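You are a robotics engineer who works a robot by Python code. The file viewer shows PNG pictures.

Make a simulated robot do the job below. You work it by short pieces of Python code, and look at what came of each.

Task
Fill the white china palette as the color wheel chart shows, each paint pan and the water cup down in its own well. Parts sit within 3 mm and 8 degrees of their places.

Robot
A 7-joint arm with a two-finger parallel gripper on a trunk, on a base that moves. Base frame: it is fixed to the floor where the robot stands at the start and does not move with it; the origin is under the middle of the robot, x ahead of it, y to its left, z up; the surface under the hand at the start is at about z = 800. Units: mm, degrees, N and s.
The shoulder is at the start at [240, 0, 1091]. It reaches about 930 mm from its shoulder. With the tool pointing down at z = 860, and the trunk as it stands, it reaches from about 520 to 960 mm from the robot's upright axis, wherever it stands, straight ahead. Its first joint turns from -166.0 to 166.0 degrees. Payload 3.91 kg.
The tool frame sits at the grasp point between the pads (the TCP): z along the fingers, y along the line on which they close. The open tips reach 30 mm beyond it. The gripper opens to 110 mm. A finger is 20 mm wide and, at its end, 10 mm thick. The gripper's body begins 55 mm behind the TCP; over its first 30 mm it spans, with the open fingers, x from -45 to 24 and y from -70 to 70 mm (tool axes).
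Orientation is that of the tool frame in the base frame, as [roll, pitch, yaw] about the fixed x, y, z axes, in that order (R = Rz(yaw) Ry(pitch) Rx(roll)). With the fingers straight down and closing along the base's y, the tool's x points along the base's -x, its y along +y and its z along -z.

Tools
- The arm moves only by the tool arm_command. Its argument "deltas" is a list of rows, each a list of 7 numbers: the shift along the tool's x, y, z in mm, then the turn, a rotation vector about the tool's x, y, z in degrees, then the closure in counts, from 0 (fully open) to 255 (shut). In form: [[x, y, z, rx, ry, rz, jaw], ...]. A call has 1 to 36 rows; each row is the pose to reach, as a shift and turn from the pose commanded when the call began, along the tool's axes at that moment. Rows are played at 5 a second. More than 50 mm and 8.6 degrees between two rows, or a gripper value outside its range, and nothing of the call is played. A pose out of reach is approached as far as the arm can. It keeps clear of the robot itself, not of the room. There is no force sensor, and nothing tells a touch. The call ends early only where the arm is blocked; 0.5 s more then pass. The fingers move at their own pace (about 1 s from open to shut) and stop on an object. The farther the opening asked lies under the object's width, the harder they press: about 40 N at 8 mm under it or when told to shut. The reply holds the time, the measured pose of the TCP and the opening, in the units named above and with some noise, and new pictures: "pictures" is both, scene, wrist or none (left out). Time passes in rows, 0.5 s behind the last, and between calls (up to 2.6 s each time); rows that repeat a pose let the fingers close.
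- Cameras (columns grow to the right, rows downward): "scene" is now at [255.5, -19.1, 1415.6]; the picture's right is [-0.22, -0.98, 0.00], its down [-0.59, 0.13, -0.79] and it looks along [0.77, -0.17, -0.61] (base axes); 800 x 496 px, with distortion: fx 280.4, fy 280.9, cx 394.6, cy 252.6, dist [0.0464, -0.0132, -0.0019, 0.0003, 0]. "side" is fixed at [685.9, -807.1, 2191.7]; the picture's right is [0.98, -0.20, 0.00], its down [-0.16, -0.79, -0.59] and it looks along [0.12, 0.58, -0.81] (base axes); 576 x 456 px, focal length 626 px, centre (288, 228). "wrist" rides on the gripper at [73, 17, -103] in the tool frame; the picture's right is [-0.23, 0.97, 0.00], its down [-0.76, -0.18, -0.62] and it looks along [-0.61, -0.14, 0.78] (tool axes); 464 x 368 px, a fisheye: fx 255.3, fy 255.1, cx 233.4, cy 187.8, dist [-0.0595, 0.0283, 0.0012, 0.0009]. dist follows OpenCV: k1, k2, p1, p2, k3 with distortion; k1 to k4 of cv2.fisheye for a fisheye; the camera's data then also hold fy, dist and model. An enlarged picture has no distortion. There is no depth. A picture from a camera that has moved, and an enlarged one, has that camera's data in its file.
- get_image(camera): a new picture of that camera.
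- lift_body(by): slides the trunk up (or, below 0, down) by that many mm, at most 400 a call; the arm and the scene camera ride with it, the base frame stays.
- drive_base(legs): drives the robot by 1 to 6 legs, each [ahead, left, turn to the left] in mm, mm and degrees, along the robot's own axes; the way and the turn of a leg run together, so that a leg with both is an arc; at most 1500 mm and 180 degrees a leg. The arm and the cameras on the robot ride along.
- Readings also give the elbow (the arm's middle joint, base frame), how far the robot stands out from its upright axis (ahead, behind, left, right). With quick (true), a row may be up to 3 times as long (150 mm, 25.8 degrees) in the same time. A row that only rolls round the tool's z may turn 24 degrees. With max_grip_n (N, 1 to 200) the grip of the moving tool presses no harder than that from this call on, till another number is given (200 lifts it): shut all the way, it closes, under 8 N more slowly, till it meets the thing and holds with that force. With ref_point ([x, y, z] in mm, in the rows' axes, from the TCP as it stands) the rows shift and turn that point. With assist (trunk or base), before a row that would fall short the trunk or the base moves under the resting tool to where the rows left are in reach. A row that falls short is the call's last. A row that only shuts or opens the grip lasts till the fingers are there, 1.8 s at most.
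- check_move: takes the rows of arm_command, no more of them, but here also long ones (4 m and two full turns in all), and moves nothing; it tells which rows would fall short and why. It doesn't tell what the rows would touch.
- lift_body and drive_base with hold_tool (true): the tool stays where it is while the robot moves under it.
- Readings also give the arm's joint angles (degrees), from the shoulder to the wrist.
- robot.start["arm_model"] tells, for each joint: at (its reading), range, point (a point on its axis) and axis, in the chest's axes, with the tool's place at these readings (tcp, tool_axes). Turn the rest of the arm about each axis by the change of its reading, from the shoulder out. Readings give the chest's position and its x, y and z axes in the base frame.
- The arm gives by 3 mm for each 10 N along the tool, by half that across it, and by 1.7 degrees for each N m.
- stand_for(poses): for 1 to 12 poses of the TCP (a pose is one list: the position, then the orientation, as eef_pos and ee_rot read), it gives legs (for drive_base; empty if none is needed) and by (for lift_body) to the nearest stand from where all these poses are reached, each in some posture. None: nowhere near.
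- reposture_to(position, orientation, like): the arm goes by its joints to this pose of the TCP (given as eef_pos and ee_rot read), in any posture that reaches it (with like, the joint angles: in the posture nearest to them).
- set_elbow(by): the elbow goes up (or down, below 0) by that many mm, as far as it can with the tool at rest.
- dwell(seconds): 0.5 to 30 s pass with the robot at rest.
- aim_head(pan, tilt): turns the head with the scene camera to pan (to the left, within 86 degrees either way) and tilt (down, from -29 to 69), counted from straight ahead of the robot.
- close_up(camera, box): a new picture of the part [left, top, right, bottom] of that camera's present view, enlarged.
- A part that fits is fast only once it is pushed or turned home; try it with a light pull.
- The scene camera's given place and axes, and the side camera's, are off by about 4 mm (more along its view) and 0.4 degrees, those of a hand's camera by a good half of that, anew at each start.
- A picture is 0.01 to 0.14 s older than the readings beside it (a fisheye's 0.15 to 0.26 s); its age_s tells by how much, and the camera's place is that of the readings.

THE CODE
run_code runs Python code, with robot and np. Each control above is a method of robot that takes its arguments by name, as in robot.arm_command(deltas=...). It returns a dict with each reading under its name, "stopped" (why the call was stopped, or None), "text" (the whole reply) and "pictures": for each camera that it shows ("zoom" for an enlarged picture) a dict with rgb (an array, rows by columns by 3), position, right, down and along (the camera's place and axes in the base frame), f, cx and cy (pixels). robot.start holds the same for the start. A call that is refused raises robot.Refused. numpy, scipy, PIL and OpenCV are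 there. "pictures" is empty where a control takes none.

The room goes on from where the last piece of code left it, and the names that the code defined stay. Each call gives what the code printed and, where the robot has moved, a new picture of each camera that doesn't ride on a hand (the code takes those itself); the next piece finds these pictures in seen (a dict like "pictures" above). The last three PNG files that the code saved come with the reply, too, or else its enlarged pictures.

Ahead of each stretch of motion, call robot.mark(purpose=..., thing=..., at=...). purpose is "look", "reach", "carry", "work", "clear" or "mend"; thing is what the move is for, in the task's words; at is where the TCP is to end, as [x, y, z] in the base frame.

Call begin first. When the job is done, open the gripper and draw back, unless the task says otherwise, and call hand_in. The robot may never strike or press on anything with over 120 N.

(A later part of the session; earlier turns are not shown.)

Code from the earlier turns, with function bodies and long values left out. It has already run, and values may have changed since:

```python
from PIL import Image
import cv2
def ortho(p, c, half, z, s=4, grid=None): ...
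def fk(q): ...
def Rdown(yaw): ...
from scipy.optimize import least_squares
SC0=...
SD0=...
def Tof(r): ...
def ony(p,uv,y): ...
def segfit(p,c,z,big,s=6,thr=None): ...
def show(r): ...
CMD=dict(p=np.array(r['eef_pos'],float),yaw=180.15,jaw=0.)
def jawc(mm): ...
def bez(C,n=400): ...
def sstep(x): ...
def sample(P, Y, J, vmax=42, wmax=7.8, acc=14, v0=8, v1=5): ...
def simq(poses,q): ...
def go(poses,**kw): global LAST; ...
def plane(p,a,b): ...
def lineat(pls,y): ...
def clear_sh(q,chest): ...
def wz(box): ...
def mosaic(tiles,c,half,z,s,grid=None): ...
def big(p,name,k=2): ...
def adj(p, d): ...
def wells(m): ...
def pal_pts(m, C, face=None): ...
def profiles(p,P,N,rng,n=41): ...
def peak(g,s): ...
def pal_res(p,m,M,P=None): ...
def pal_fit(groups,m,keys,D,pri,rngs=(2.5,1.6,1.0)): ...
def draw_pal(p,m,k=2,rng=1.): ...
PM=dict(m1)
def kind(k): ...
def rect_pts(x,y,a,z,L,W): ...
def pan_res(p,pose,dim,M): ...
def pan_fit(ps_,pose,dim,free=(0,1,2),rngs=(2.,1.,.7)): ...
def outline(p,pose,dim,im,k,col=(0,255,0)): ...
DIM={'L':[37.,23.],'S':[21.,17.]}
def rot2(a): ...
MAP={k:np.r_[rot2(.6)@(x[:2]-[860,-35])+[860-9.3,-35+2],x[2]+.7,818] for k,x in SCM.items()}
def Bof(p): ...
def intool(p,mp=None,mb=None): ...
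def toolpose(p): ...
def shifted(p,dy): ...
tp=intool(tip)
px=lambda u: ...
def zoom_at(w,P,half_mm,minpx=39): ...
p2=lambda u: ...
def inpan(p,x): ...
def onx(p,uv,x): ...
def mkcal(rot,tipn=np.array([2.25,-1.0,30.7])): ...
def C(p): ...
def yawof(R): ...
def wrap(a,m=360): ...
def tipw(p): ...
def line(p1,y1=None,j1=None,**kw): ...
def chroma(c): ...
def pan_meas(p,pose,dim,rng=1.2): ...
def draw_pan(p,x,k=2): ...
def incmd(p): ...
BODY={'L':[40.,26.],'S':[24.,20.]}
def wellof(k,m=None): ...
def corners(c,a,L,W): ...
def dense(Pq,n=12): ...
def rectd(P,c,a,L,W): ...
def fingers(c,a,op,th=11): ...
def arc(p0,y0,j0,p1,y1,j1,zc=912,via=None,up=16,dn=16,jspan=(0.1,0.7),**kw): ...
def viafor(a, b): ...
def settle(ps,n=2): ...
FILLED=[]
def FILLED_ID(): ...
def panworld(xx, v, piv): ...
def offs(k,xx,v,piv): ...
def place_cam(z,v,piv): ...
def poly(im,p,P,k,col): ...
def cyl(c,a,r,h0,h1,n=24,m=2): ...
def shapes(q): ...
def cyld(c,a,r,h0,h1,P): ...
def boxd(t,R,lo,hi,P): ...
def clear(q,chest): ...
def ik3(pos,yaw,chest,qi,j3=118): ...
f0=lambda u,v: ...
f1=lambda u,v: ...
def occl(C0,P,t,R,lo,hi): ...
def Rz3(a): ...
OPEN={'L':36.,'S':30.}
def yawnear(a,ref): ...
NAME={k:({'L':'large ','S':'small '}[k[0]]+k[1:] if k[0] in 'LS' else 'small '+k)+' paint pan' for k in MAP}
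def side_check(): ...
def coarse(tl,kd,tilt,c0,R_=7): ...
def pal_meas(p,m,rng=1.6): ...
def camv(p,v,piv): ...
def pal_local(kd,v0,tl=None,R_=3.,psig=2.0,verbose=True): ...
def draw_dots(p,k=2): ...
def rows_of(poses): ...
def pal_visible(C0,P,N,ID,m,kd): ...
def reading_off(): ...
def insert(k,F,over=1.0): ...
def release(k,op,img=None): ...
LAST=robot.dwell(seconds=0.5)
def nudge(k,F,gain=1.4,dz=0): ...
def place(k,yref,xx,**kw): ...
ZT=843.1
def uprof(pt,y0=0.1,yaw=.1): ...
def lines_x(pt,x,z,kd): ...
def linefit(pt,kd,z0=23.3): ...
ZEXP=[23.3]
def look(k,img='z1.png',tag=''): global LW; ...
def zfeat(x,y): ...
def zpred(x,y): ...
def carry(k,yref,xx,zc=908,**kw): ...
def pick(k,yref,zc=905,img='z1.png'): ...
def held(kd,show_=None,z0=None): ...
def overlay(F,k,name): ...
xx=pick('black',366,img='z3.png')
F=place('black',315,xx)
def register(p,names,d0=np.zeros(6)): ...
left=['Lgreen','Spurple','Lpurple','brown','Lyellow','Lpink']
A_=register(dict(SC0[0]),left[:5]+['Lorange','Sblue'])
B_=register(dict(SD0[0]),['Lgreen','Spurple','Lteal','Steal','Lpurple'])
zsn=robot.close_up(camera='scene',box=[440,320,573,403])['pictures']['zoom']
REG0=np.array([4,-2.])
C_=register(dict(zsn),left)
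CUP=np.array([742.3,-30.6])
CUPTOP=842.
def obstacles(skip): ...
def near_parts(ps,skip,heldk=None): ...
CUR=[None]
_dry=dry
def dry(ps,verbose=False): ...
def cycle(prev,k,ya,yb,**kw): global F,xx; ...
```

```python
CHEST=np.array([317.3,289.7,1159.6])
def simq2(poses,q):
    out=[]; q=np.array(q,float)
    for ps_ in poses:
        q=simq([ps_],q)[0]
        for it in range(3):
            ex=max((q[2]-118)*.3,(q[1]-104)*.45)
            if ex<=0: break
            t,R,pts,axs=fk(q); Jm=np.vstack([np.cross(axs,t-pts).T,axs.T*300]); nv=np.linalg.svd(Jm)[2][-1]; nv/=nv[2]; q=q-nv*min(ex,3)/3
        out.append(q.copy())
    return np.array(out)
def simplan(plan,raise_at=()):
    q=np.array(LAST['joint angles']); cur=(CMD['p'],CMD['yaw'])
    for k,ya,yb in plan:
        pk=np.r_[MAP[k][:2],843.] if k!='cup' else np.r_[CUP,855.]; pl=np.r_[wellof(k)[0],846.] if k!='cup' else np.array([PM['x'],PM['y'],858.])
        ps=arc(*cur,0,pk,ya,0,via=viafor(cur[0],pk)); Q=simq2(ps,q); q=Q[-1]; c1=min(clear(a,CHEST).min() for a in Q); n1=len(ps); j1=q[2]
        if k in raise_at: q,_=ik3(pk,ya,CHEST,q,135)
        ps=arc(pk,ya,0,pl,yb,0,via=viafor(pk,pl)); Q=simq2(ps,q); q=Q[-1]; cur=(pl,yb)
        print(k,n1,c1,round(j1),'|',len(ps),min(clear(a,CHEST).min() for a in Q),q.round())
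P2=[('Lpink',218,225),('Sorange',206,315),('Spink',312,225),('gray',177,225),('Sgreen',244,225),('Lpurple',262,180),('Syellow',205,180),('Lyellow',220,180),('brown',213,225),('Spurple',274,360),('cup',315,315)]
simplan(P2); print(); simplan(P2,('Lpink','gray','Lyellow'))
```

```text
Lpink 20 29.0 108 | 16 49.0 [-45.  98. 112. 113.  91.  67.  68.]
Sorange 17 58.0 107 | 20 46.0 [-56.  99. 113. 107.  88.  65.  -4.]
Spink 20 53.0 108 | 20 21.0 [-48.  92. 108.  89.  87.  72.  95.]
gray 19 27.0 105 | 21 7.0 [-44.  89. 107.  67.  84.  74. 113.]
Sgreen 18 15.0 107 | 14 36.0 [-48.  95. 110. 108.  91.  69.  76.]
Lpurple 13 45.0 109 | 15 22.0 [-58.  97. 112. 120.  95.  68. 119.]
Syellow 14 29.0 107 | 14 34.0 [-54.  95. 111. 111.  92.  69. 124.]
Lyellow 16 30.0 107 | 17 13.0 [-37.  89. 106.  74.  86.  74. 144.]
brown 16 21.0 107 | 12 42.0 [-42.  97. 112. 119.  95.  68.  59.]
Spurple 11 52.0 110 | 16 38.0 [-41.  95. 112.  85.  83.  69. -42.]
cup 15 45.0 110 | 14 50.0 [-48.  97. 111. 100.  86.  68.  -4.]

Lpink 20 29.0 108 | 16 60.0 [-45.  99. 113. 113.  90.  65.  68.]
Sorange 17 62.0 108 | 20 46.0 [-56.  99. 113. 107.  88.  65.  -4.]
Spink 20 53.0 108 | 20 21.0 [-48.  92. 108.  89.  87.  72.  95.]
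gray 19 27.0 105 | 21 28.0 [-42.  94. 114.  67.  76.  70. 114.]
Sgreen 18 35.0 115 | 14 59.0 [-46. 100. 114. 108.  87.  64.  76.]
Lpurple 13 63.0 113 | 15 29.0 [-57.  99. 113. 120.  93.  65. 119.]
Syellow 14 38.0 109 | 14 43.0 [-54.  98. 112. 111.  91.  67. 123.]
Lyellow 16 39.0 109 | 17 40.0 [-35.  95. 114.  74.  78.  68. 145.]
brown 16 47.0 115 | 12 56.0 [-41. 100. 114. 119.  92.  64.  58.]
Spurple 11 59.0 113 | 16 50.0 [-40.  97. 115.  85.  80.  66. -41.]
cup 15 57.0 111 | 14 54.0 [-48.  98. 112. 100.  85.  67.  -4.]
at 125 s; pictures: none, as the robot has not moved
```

```python
def route(a,b,bow):
    v=viafor(a,b)
    if bow:
        m=(np.array(a[:2])+np.array(b[:2]))/2; d=m-[418,290]; v=list(m+d/np.linalg.norm(d)*bow)
    return v
def simplan(plan,q,cur,zc=886):
    for k,ya,yb,b1,b2 in plan:
        pk=np.r_[MAP[k][:2],843.] if k!='cup' else np.r_[CUP,855.]; pl=np.r_[wellof(k)[0],846.] if k!='cup' else np.array([PM['x'],PM['y'],858.])
        ps=arc(*cur,0,pk,ya,0,via=route(cur[0],pk,b1),zc=zc); Q=simq2(ps,q); q=Q[-1]; c1=min(clear(a,CHEST).min() for a in Q); n1=len(ps); j1=q[2]
        ps=arc(pk,ya,0,pl,yb,0,via=route(pk,pl,b2),zc=zc); Q=simq2(ps,q); q=Q[-1]; cur=(pl,yb)
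        print(k,n1,c1,round(j1),'|',len(ps),min(clear(a,CHEST).min() for a in Q),q.round())
q,_=ik3(CMD['p']+[0,0,35],CMD['yaw'],CHEST,np.array(LAST['joint angles']),128); print(q.round(),fk(q)[2][3]+CHEST)
rest=[('Sgreen',244,225,0,0),('Lpurple',262,180,0,0),('Syellow',205,180,0,0),('brown',213,225,0,0),('Spurple',274,360,0,0),('cup',315,315,0,0)]
for b in (0,80):
    simplan([('gray',177,225,b,b),('Lyellow',220,180,b,b),('Lpink',218,225,b,0),('Sorange',206,315,0,0),('Spink',312,225,0,b)]+rest,q,(CMD['p']+[0,0,35],CMD['yaw'])); print()
```

```text
[-42. 107. 124.  82.  66.  61. 106.] [ 698.20585952  501.10251645 1244.82703672]
gray 19 57.0 112 | 20 32.0 [-42.  95. 116.  67.  74.  68. 114.]
Lyellow 19 40.0 114 | 16 38.0 [-35.  95. 114.  74.  78.  69. 145.]
Lpink 19 45.0 114 | 15 67.0 [-44. 101. 115. 113.  89.  63.  68.]
Sorange 16 65.0 108 | 20 53.0 [-55. 101. 115. 107.  86.  63.  -4.]
Spink 19 58.0 108 | 19 30.0 [-48.  94. 110.  89.  85.  70.  95.]
Sgreen 15 34.0 108 | 13 40.0 [-47.  97. 112. 108.  90.  67.  76.]
Lpurple 12 49.0 110 | 15 31.0 [-57. 100. 114. 120.  93.  65. 119.]
Syellow 13 39.0 109 | 13 44.0 [-53.  98. 112. 111.  91.  66. 123.]
brown 14 41.0 108 | 12 46.0 [-41.  99. 113. 119.  93.  66.  58.]
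Spurple 11 58.0 111 | 16 42.0 [-41.  96. 113.  85.  82.  68. -42.]
cup 14 50.0 110 | 13 57.0 [-48.  99. 112. 100.  84.  67.  -4.]

gray 19 65.0 114 | 20 38.0 [-41.  96. 118.  67.  72.  67. 114.]
Lyellow 19 46.0 117 | 17 43.0 [-35.  96. 115.  74.  77.  68. 145.]
Lpink 19 50.0 117 | 15 67.0 [-44. 101. 115. 113.  89.  63.  68.]
Sorange 16 65.0 108 | 20 53.0 [-55. 101. 115. 107.  86.  63.  -4.]
Spink 19 58.0 108 | 20 27.0 [-48.  94. 110.  89.  86.  70.  95.]
Sgreen 15 32.0 107 | 13 38.0 [-47.  97. 111. 108.  90.  68.  76.]
Lpurple 12 45.0 109 | 15 29.0 [-57.  99. 113. 120.  93.  65. 119.]
Syellow 13 37.0 108 | 13 42.0 [-54.  97. 112. 111.  91.  67. 124.]
brown 14 38.0 108 | 12 43.0 [-42.  98. 112. 119.  94.  66.  58.]
Spurple 11 54.0 110 | 16 37.0 [-41.  95. 112.  85.  83.  69. -42.]
cup 14 45.0 110 | 13 52.0 [-48.  98. 111. 100.  85.  68.  -4.]
at 125 s; pictures: none, as the robot has not moved
```

```python
G=release('Lgreen',35,'z2.png'); assert abs(G['d'][2])<1.2
robot.mark(purpose='clear',thing=NAME['Lgreen'],at=[float(a) for a in CMD['p']+[0,0,30]])
go(line(CMD['p']+[0,0,30],vmax=20,acc=10,v0=6,v1=8))
robot.mark(purpose='reach',thing=NAME['gray'],at=[float(a) for a in np.r_[MAP['gray'][:2],ZT]])
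LAST=robot.set_elbow(by=70); show(LAST)
BOW=[0]; ZC=890.
_viafor=viafor
def viafor(a,b):
    if not BOW[0]: return _viafor(a,b)
    m=(np.array(a[:2])+np.array(b[:2]))/2; d=m-[418,290]; return list(m+d/np.linalg.norm(d)*BOW[0])
BOW[0]=50; CUR[0]='gray'
xx=pick('gray',177,zc=ZC,img='z3.png')
c,th=wellof('gray'); p1=np.r_[c,846.]
ps=arc(CMD['p'],CMD['yaw'],255,p1,225.,255,zc=ZC,via=viafor(CMD['p'],p1),up=14,dn=28); dry(ps); Q=simq2(ps,LAST['joint angles']); print(Q[-1].round(),min(clear(a,CHEST).min() for a in Q))
```

```text
n 1 stop None t 125.9 err [-0.8  1.8  0.4] rot [179.9, 0.2, -134.3] cmdyaw 225.5 open 34.7 q [-46.  92. 110.  80.  84.  71. 102.] elb [690.8, 527.8, 1163.9] ch [316.5, 289.6, 1159.7] clr 22.0
  palette: hand off [-0.06  0.88  0.42  0.16 -0.02  0.15] n 321 score 0.44 base 0.23 2nd 0.67
  held [ 0.54 -0.45 -0.23 20.87] 36 0.7 | to go [ 0.59 -0.09 -0.26] -0.45 | readings [-0.1  1.9  0.5] [ 0.2  -0.03  0.17]
n 3 stop None t 127.0 err [-1.1  3.5  0.9] rot [179.9, 0.2, -134.3] cmdyaw 225.5 open 34.7 q [-47.  95. 108.  82.  82.  73. 102.] elb [682.0, 533.0, 1179.6] ch [316.6, 289.7, 1159.7] clr 38.0
{'stopped': None, 'time': 128.1, 'eef_pos': [995.3, 377.9, 874.6], 'ee_rot': [179.9, 0.2, -134.3], 'opening': 34.7, 'joint angles': [-41.3, 106.7, 124.5, 81.9, 65.7, 60.2, 105.6], 'elbow': [699.2, 501.7, 1243.9], 'robot x, y, heading': [176.8, 287.9, 0.3], 'chest position': [317.7, 289.6, 1161.4]}
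dry: n 19 chart 89.0 shelf 90 qend [ 19. 100. 120.  82.  74.  63.  89.] every row is in reach
  parts (np.float64(9.8), array([ 754., -182.,  844.]))
n 20 stop None t 132.3 err [ 0.5  0.5 -0.9] rot [179.7, 0.4, 177.2] cmdyaw 176.9 open 30.9 q [ 18.  98. 116.  82.  78.  66.  88.] elb [749.1, 150.2, 1194.2] ch [317.1, 289.8, 1159.6] clr 77.0
  before closing [ 0.6  0.3 -0.8] dz -0.3
n 1 stop None t 133.4 err [ 0.4  0.6 -0.9] rot [179.7, 0.4, 177.2] cmdyaw 176.9 open 19.0 q [ 18.  98. 116.  82.  78.  66.  88.] elb [749.1, 150.2, 1194.2] ch [317.1, 289.8, 1159.6] clr 77.0
  held gray [ 0.18  0.1   0.1  24.65] n 36 0.6 expected z 23.7
dry: n 21 chart 46.0 shelf 101 qend [-40.  98. 121.  67.  69.  65. 115.] every row is in reach
  parts (np.float64(13.0), array([ 754., -182.,  858.]))
[-41.  96. 118.  67.  73.  67. 114.] 37.0
at 133 s; pictures: scene, side, z2.png, z3.png
```

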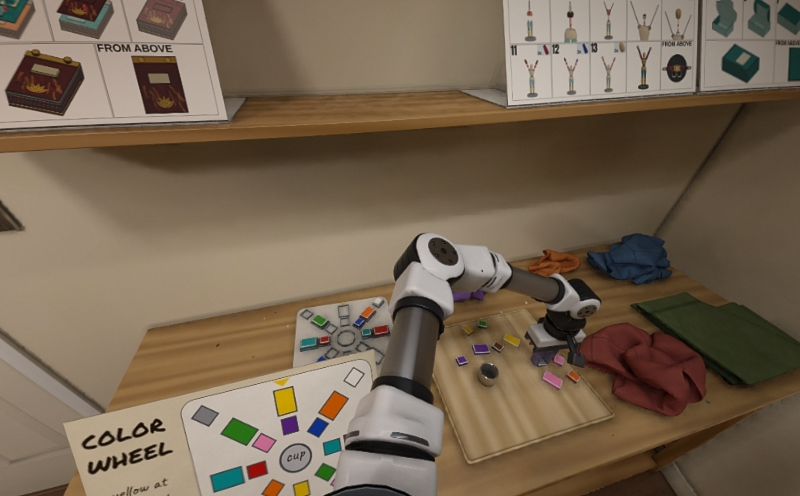

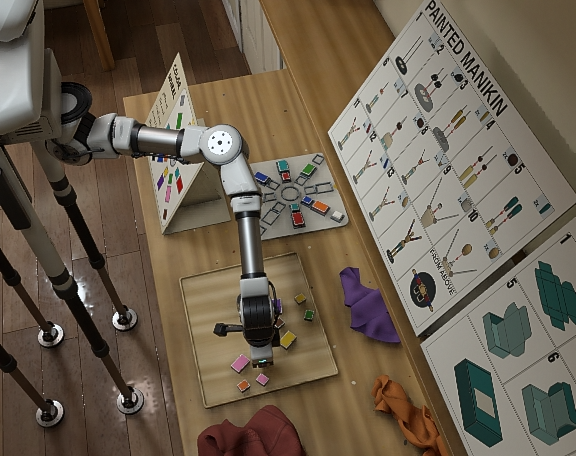

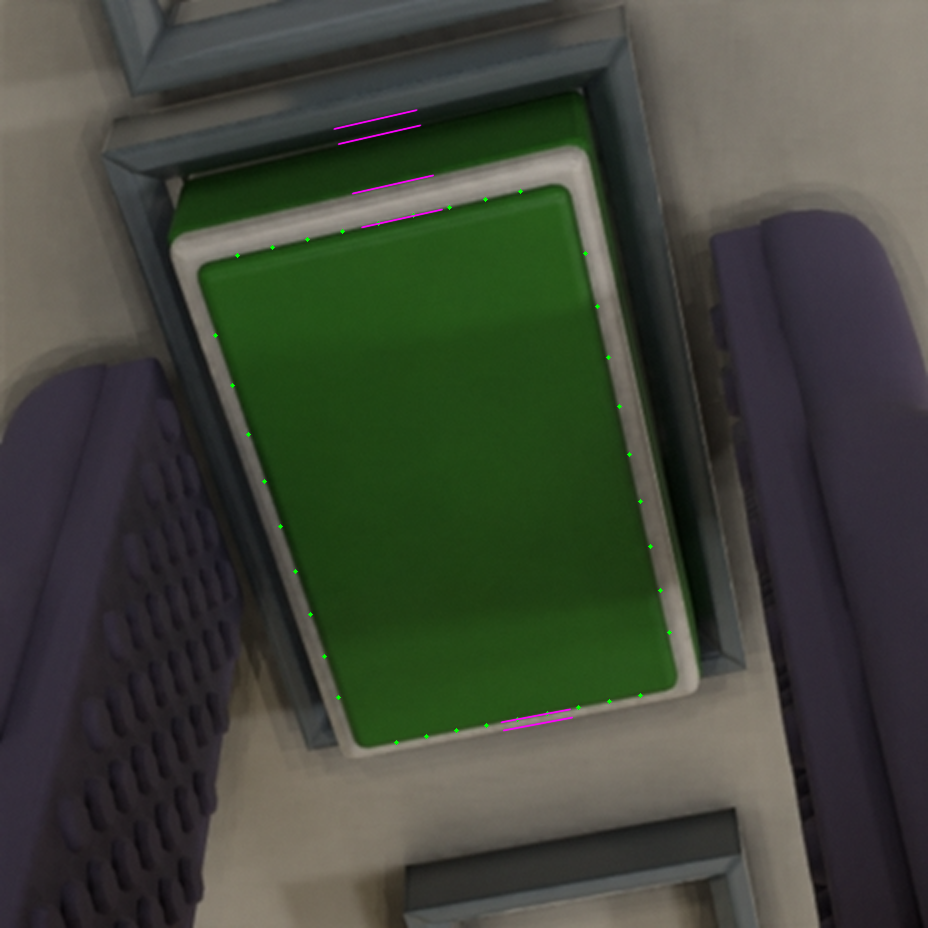

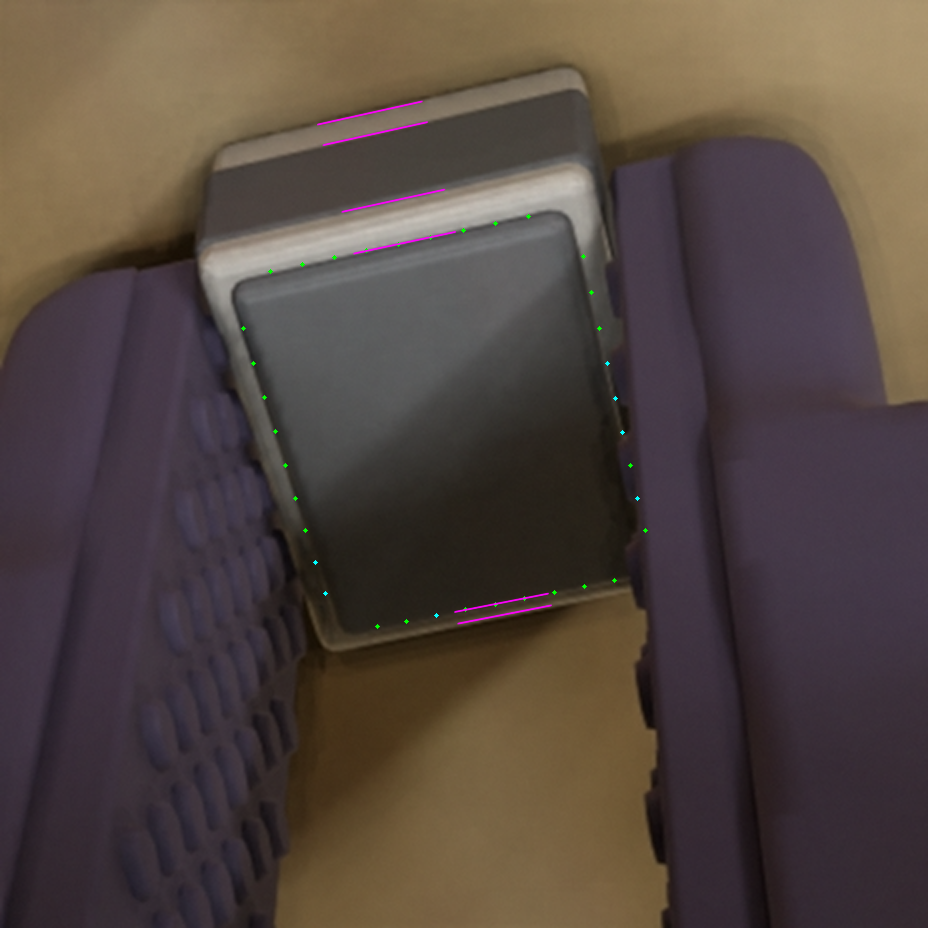

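```python
xx[3]=24.; xx[0]=.45
F=place('gray',225,xx,zc=ZC)
```

```text
dry: n 23 chart 52.0 shelf 101 qend [-40.  99. 121.  67.  69.  66. 115.] every row is in reach
  parts (np.float64(13.0), array([ 754., -182.,  857.]))
n 23 stop None t 138.2 err [0.8 1.4 2. ] rot [179.9, 0.2, -134.4] cmdyaw 225.4 open 19.0 q [-40. 100. 122.  67.  68.  66. 114.] elb [710.5, 496.4, 1199.4] ch [316.9, 290.1, 1158.7] clr 57.0
  palette: hand off [ 0.12  1.17  2.31  0.28 -0.11  0.2 ] n 166 score 0.51 base 0.22 2nd 0.56
  held [ 0.48  0.1   0.1  23.97] 30 0.56 | to go [ -0.1   -0.74 -11.9 ] -0.04 | readings [0.8 1.3 1.3] [ 0.25 -0.13  0.18]
n 6 stop None t 139.5 err [1.2 2.1 3.7] rot [179.8, 0.1, -134.4] cmdyaw 225.4 open 19.0 q [-39.  98. 122.  66.  68.  65. 115.] elb [711.2, 491.3, 1190.9] ch [316.9, 288.7, 1157.9] clr 49.0
  palette: hand off [0.27 1.36 3.89 0.27 0.07 0.28] n 143 score 0.54 base 0.23 2nd 0.55
  held [ 0.58  0.1   0.1  23.79] 30 0.58 | to go [-0.09 -0.12 -0.47] -0.08 | readings [1.  1.5 3. ] [0.27 0.06 0.29]
at 140 s; pictures: scene, side, z1.png
```

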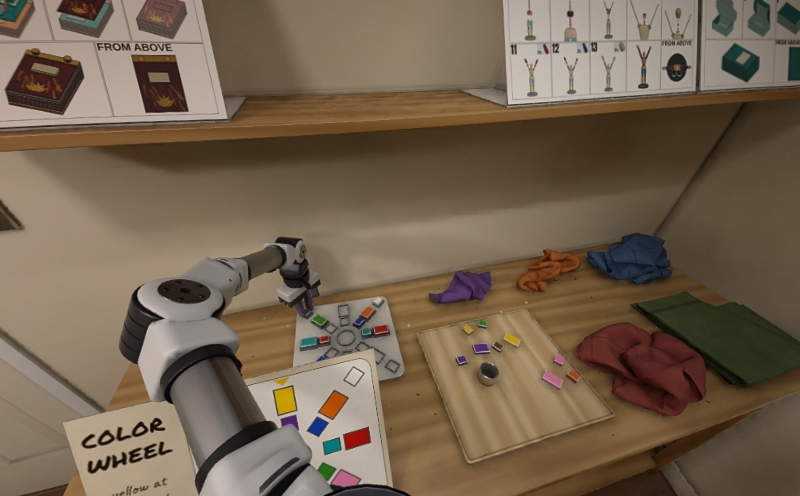

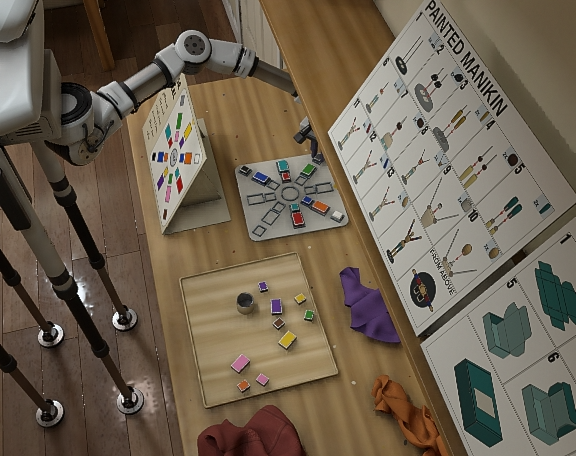

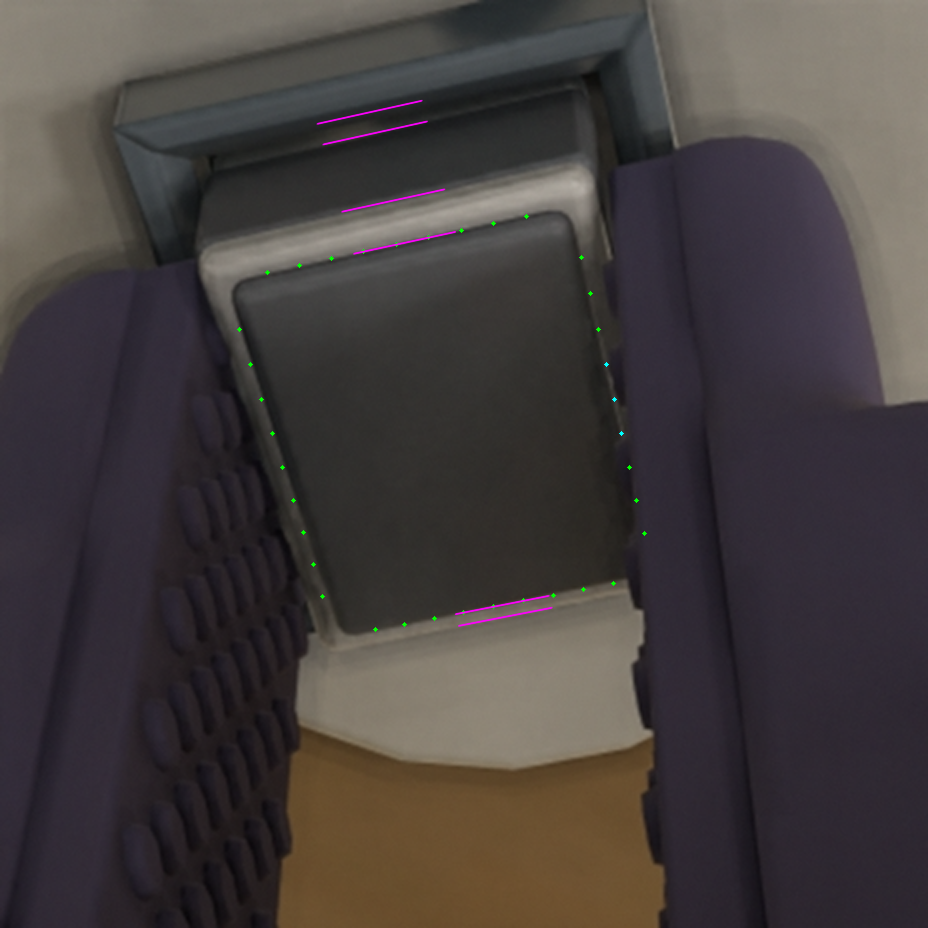

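```python
def cycle(prev,k,ya,yb,bow=(0,0),zc=(ZC,ZC),**kw):
    global xx,F
    op=(35 if kind(prev)=='L' else 29) if kind(prev)!=kind(k) else OPEN[kind(k)]
    G=release(prev,op,'z2.png')
    if abs(G['d'][2])>1.4 or np.linalg.norm(G['d'][:2])>1.4: print('SEAT?'); return
    CUR[0]=k; BOW[0]=bow[0]; xx=pick(k,ya,zc=zc[0],img='z3.png')
    if xx is None: return
    if not (21<xx[3]<26.3 and abs(xx[3]-ZEXP[0])<1.6 and abs(xx[0])<3.5 and abs(LAST['opening']-(25.2 if kind(k)=='L' else 19.0))<.8): print('GRIP?'); return
    BOW[0]=bow[1]; F=place(k,yb,xx,zc=zc[1],**kw)
cycle('gray','Lyellow',220,180,bow=(40,40))
```

```text
n 1 stop None t 140.4 err [1.2 1.3 2.1] rot [179.8, 0.1, -134.4] cmdyaw 225.4 open 29.0 q [-39.  98. 122.  66.  68.  65. 115.] elb [714.9, 495.6, 1189.7] ch [317.3, 288.6, 1157.7] clr 49.0
  palette: hand off [1.15 0.96 0.12 0.34 0.07 0.26] n 135 score 0.54 base 0.24 2nd 0.66
  held [ 0.97  1.   -0.46 19.84] 30 0.55 | to go [-0.06 -0.04 -0.65] -0.62 | readings [1.1 1.5 1.4] [0.34 0.06 0.26]
dry: n 19 chart 55.0 shelf 94 qend [ 14. 100. 121.  77.  72.  63.  56.] every row is in reach
  parts (np.float64(7.4), array([ 825., -145.,  844.]))
n 20 stop None t 144.6 err [1.4 1.6 0.9] rot [180.0, 0.1, -139.8] cmdyaw 219.9 open 35.2 q [ 14.  99. 120.  77.  73.  64.  56.] elb [757.7, 177.1, 1202.1] ch [315.7, 290.6, 1161.2] clr 79.0
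  before closing [1.7 1.2 0.4] dz -1.6
n 1 stop None t 145.6 err [1.7 1.5 1.1] rot [180.0, 0.1, -139.8] cmdyaw 219.9 open 25.2 q [ 14.  99. 120.  77.  73.  64.  56.] elb [757.7, 177.1, 1202.1] ch [315.7, 290.5, 1161.2] clr 79.0
  held Lyellow [ 2.18  0.1   0.1  25.38] n 36 0.61 expected z 25.5
dry: n 19 chart 56.0 shelf 105 qend [-34.  98. 117.  74.  73.  67. 145.] every row is in reach
  parts (np.float64(12.2), array([ 825., -145.,  847.]))
n 19 stop None t 149.5 err [-1.8 -0.1 -1. ] rot [179.6, 0.2, -179.3] cmdyaw 180.4 open 25.2 q [-34.  98. 117.  74.  74.  67. 144.] elb [732.9, 463.8, 1195.6] ch [317.3, 289.4, 1160.1] clr 56.0
  palette: hand off [-1.48 -0.41  0.83  0.39 -0.12  0.32] n 295 score 0.48 base 0.25 2nd 0.84
  held [ 2.04  0.1   0.1  25.62] 36 0.6 | to go [ 1.34  0.83 -9.95] -0.17 | readings [-2.1 -0.2 -1.2] [ 0.42 -0.12  0.3 ]
n 6 stop None t 151.0 err [-0.   1.2  2.4] rot [179.7, -0.1, -179.7] cmdyaw 180.2 open 25.2 q [-33.  97. 117.  72.  74.  67. 146.] elb [732.0, 464.7, 1188.0] ch [317.0, 289.4, 1160.0] clr 50.0
  palette: hand off [-0.9  -0.37  5.33  0.3   0.11  0.03] n 282 score 0.47 base 0.25 2nd 0.72
  held [ 2.09  0.1   0.1  25.53] 30 0.6 | to go [-0.53 -0.06 -3.3 ] 0.29 | readings [-0.1  1.6  1.8] [0.31 0.14 0.09]
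at 151 s; pictures: scene, side, z2.png, z3.png, z1.png
```

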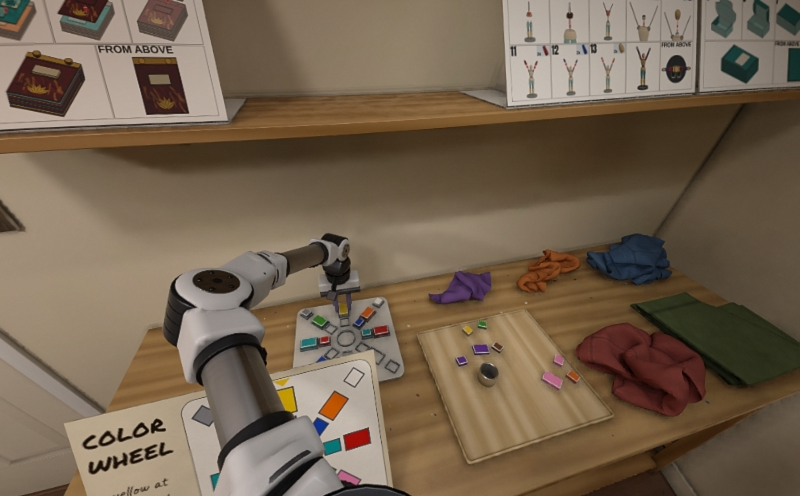

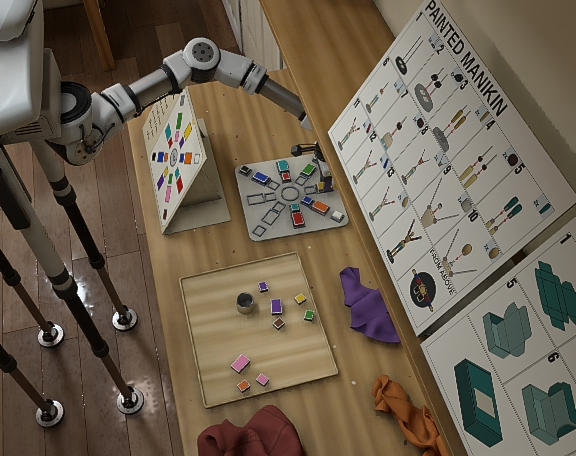

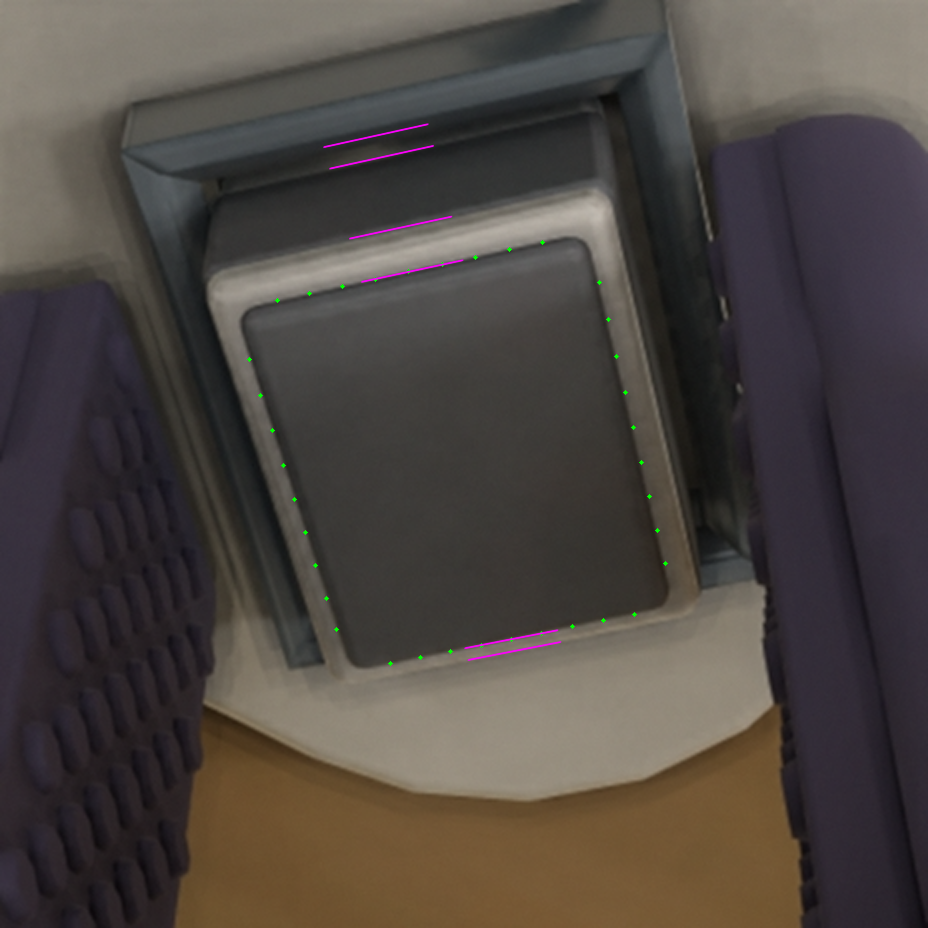

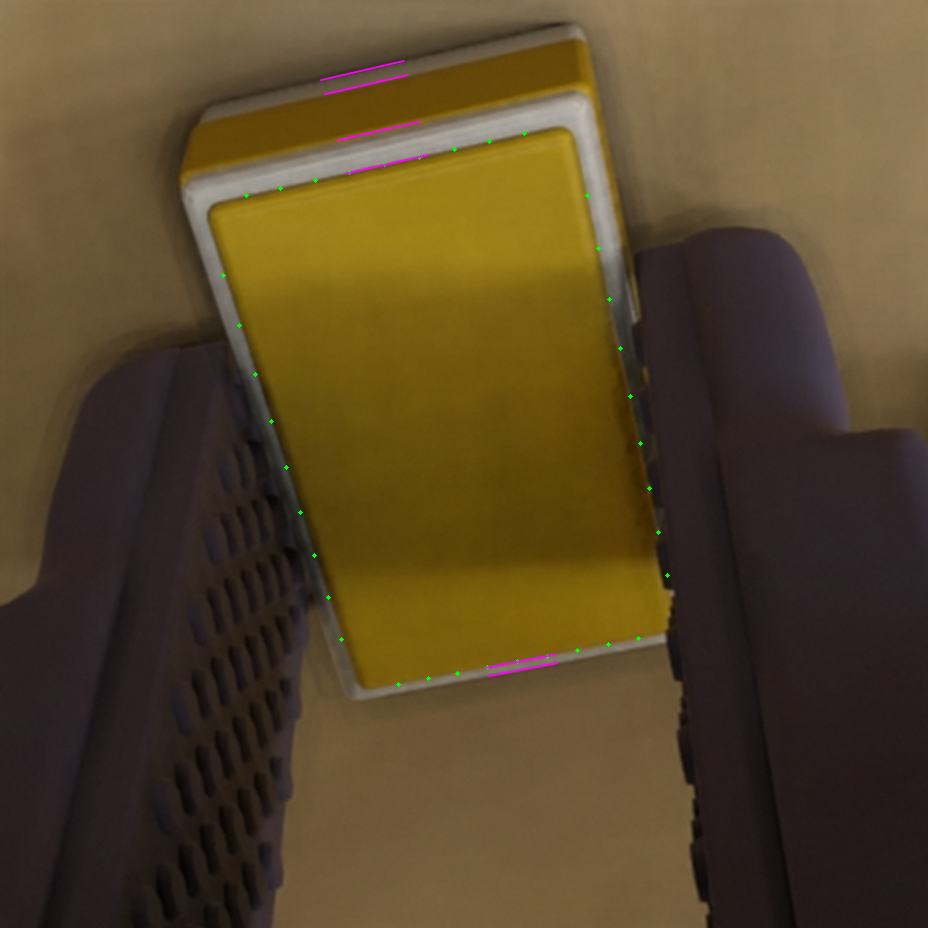

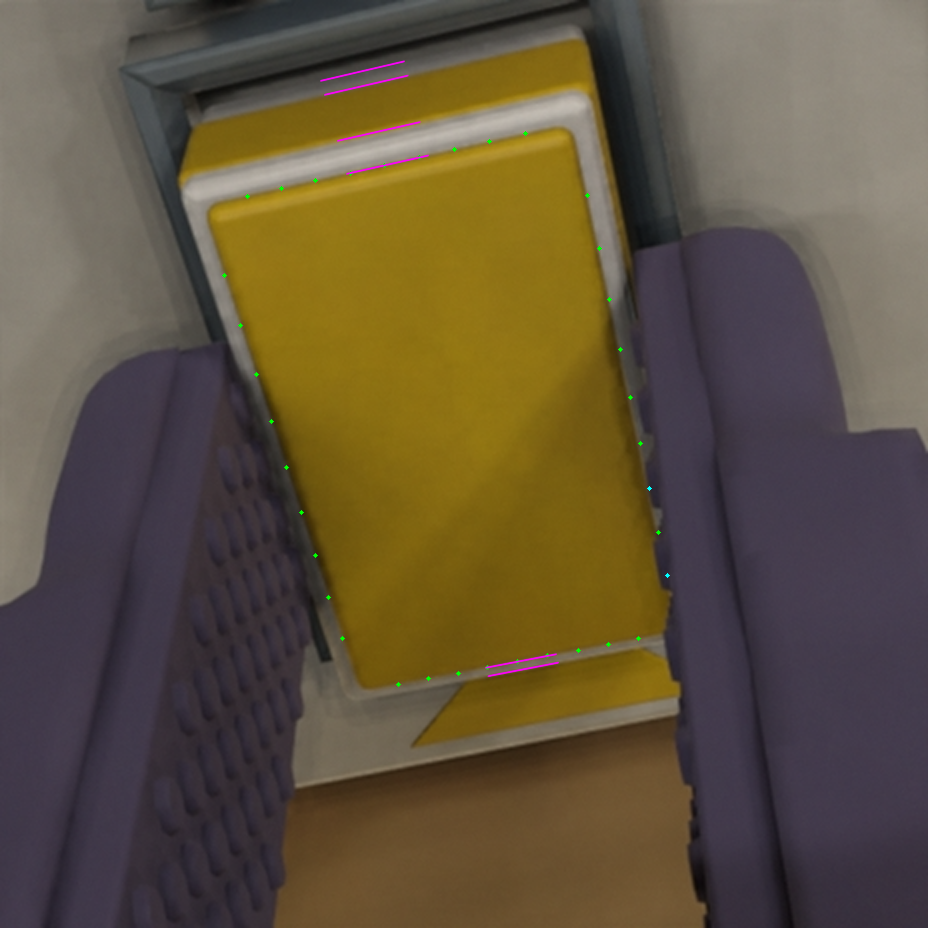

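```python
cycle('Lyellow','Lpink',218,225,bow=(20,0))
```

```text
n 1 stop None t 151.8 err [0.1 1.6 0.5] rot [179.7, 0.0, -179.7] cmdyaw 180.2 open 35.2 q [-33.  97. 117.  72.  74.  67. 146.] elb [733.1, 460.5, 1187.1] ch [317.1, 289.4, 1160.1] clr 48.0
  palette: hand off [-0.18 -0.25  0.2   0.27  0.08  0.02] n 258 score 0.44 base 0.25 2nd 0.87
  held [ 3.53  0.27 -0.04 22.89] 36 0.6 | to go [ 0.19 -0.34 -0.81] 0.16 | readings [-0.1  2.1 -0.2] [0.25 0.07 0.04]
dry: n 19 chart 55.0 shelf 101 qend [ 20. 101. 119.  89.  77.  62.  39.] every row is in reach
  parts (np.float64(14.4), array([ 704., -182.,  850.]))
n 20 stop None t 156.0 err [ 1.3 -0.2 -0.3] rot [179.7, 0.4, -141.6] cmdyaw 218.4 open 35.2 q [ 21. 102. 120.  88.  76.  61.  39.] elb [737.1, 133.8, 1215.0] ch [318.0, 289.8, 1161.4] clr 99.0
  before closing [ 0.9 -0.2 -0.8] dz -0.0
n 1 stop None t 157.2 err [ 1.2 -0.1 -0.1] rot [179.7, 0.4, -141.6] cmdyaw 218.4 open 25.3 q [ 21. 102. 120.  88.  76.  61.  39.] elb [737.1, 133.8, 1215.0] ch [317.9, 289.8, 1161.4] clr 99.0
  held Lpink [-0.67  0.1   0.1  24.15] n 36 0.52 expected z 23.6
dry: n 18 chart 87.0 shelf 93 qend [-37. 113. 124. 114.  79.  51.  70.] every row is in reach
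  parts (np.float64(9.0), array([768.,  -9., 890.]))
n 18 stop None t 161.0 err [ 0.8  1.7 -1. ] rot [-179.9, 0.1, -134.5] cmdyaw 225.4 open 25.3 q [-42. 106. 117. 113.  85.  60.  68.] elb [698.3, 502.0, 1240.8] ch [318.0, 289.2, 1160.0] clr 81.0
  palette: hand off [ 1.55  0.4  -0.12  0.11 -0.16 -0.04] n 187 score 0.48 base 0.18 2nd 0.72
  held [-0.71  0.1   0.1  24.19] 36 0.54 | to go [-1.57 -0.02 -8.55] 0.19 | readings [ 0.8  0.9 -0.9] [ 0.1  -0.16  0.02]
n 5 stop None t 162.1 err [0.2 1.2 1.7] rot [180.0, 0.5, -134.5] cmdyaw 225.6 open 25.3 q [-42. 105. 118. 114.  87.  59.  67.] elb [701.9, 501.2, 1237.3] ch [318.0, 289.4, 1160.0] clr 77.0
  palette: hand off [ 0.81  0.41  1.28  0.37 -0.35 -0.19] n 171 score 0.48 base 0.19 2nd 0.7
  held [-0.37  0.1   0.1  23.71] 30 0.56 | to go [ 0.98  0.25 -0.58] 0.15 | readings [0.7 0.7 1.1] [ 0.4  -0.36 -0.14]
at 162 s; pictures: scene, side, z2.png, z3.png, z1.png
```

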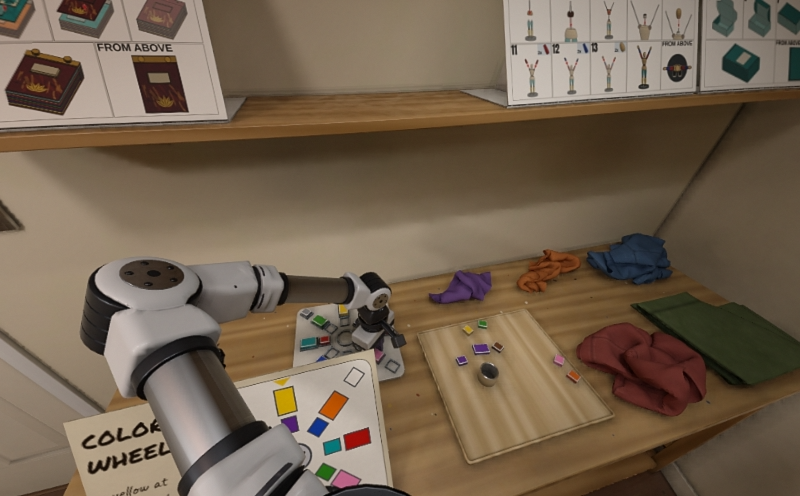

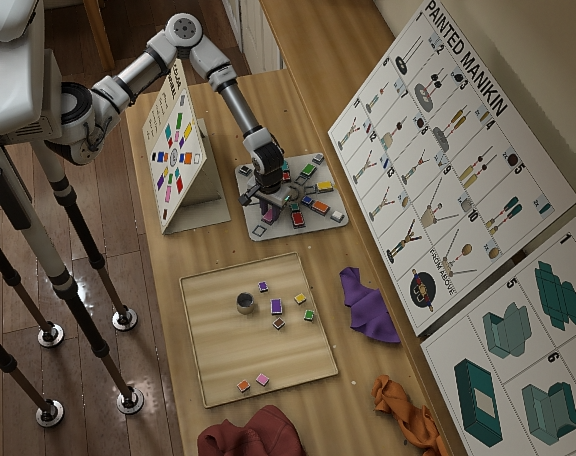

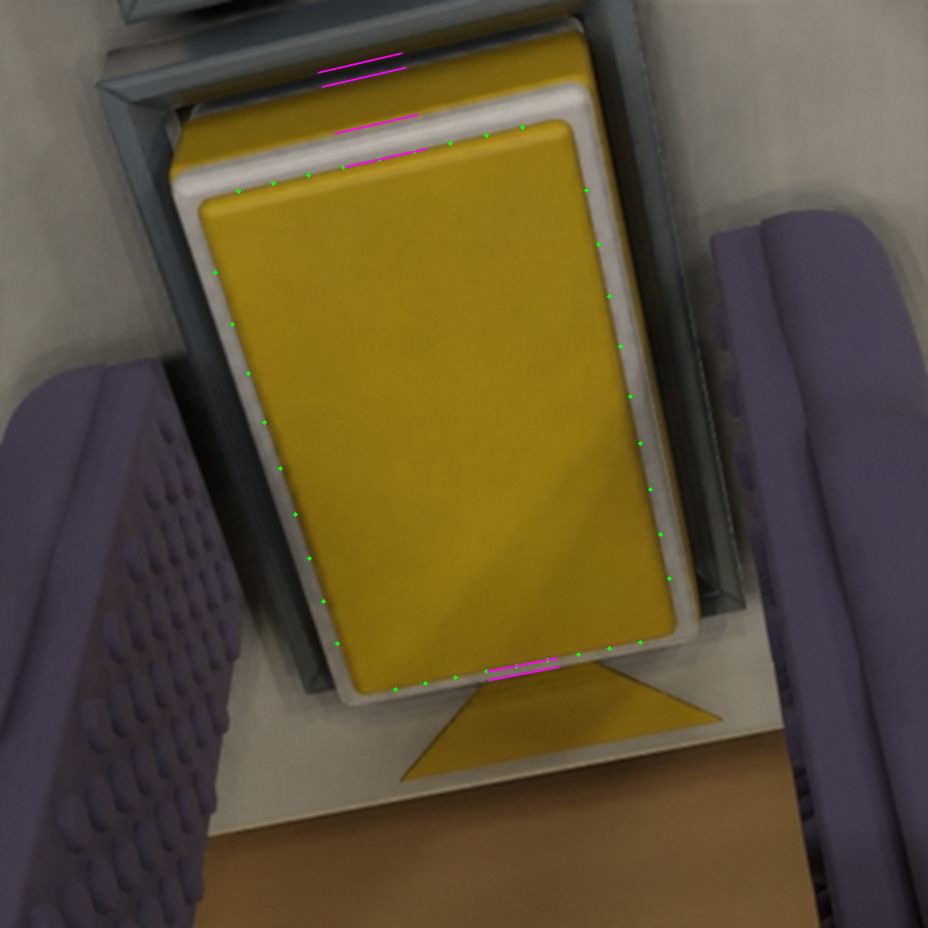

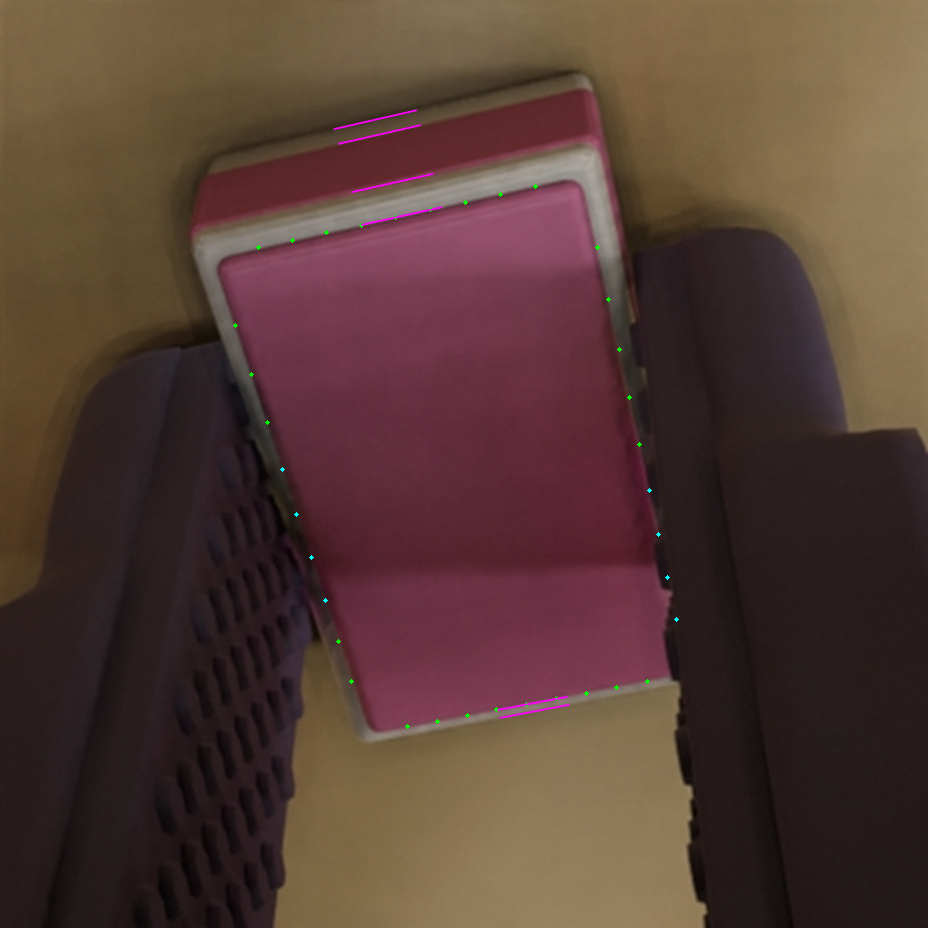

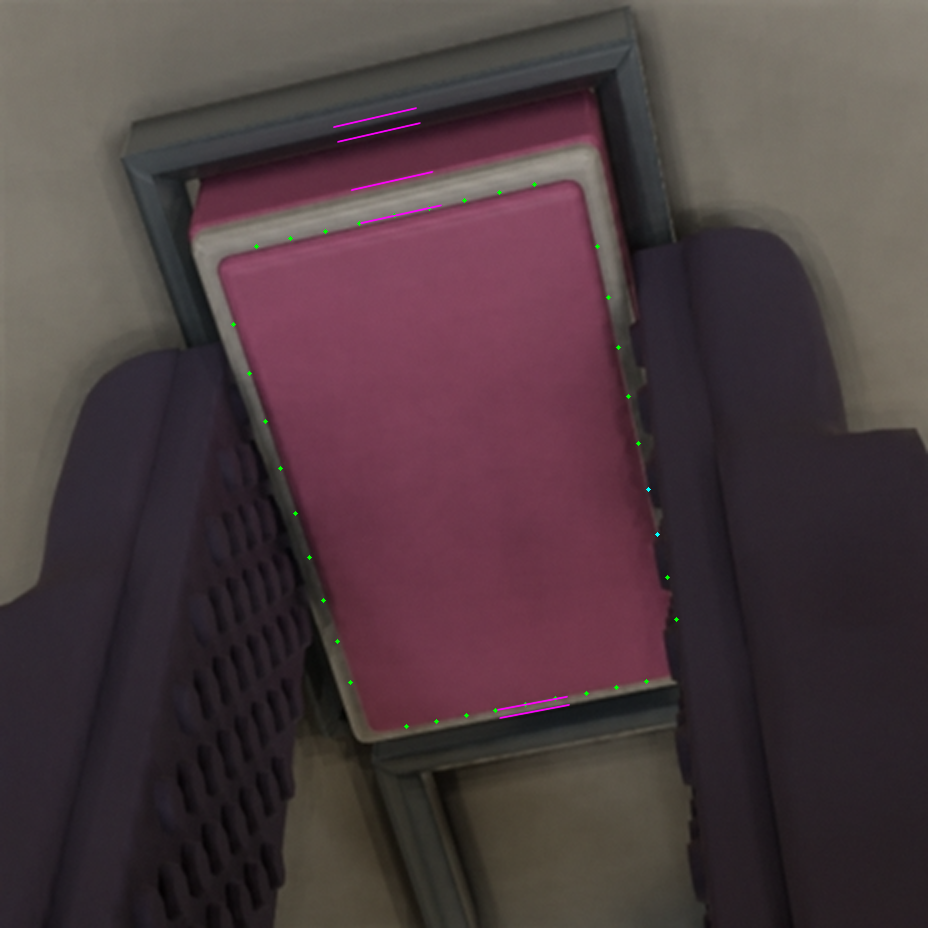

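```python
REG0=np.array([5,-2.]); A2=register(dict(SC0[1]),['Lpink','Sorange','Spink','Sred','Lorange','Lyellow','Lred'])
REG0=np.array([-4,-8.]); B2=register(dict(SD0[2]),['Lpink','Sorange','Spink','Lred','Lorange'])
ims=[]
for p in (A2,B2):
    im=ortho(p,[715,-250],45,811,7,10)
    for k in ('Sorange','Spink'):
        for pt_ in fingers(MAP[k][:2],MAP[k][2],30,10.6): cv2.circle(im,(int((-250+45-pt_[1])*7),int((715+45-pt_[0])*7)),1,(0,255,0),-1)
    ims.append(im)
Image.fromarray(np.hstack(ims)).save('z1.png')
zt=robot.close_up(camera='scene',box=[560,370,640,430])['pictures']['zoom']; big(zt,'z2.png')
```

```text
[ 4.2 -2.1  0. ] [ 4.92 -0.27 -2.46  0.01 -0.47 -0.36] 0.054000000000000006
[-3.1 -0.5  0. ] [-16.57   1.97  -4.44   0.12   0.64  -0.06] 0.034
at 162 s; pictures: z1.png, z2.png
```

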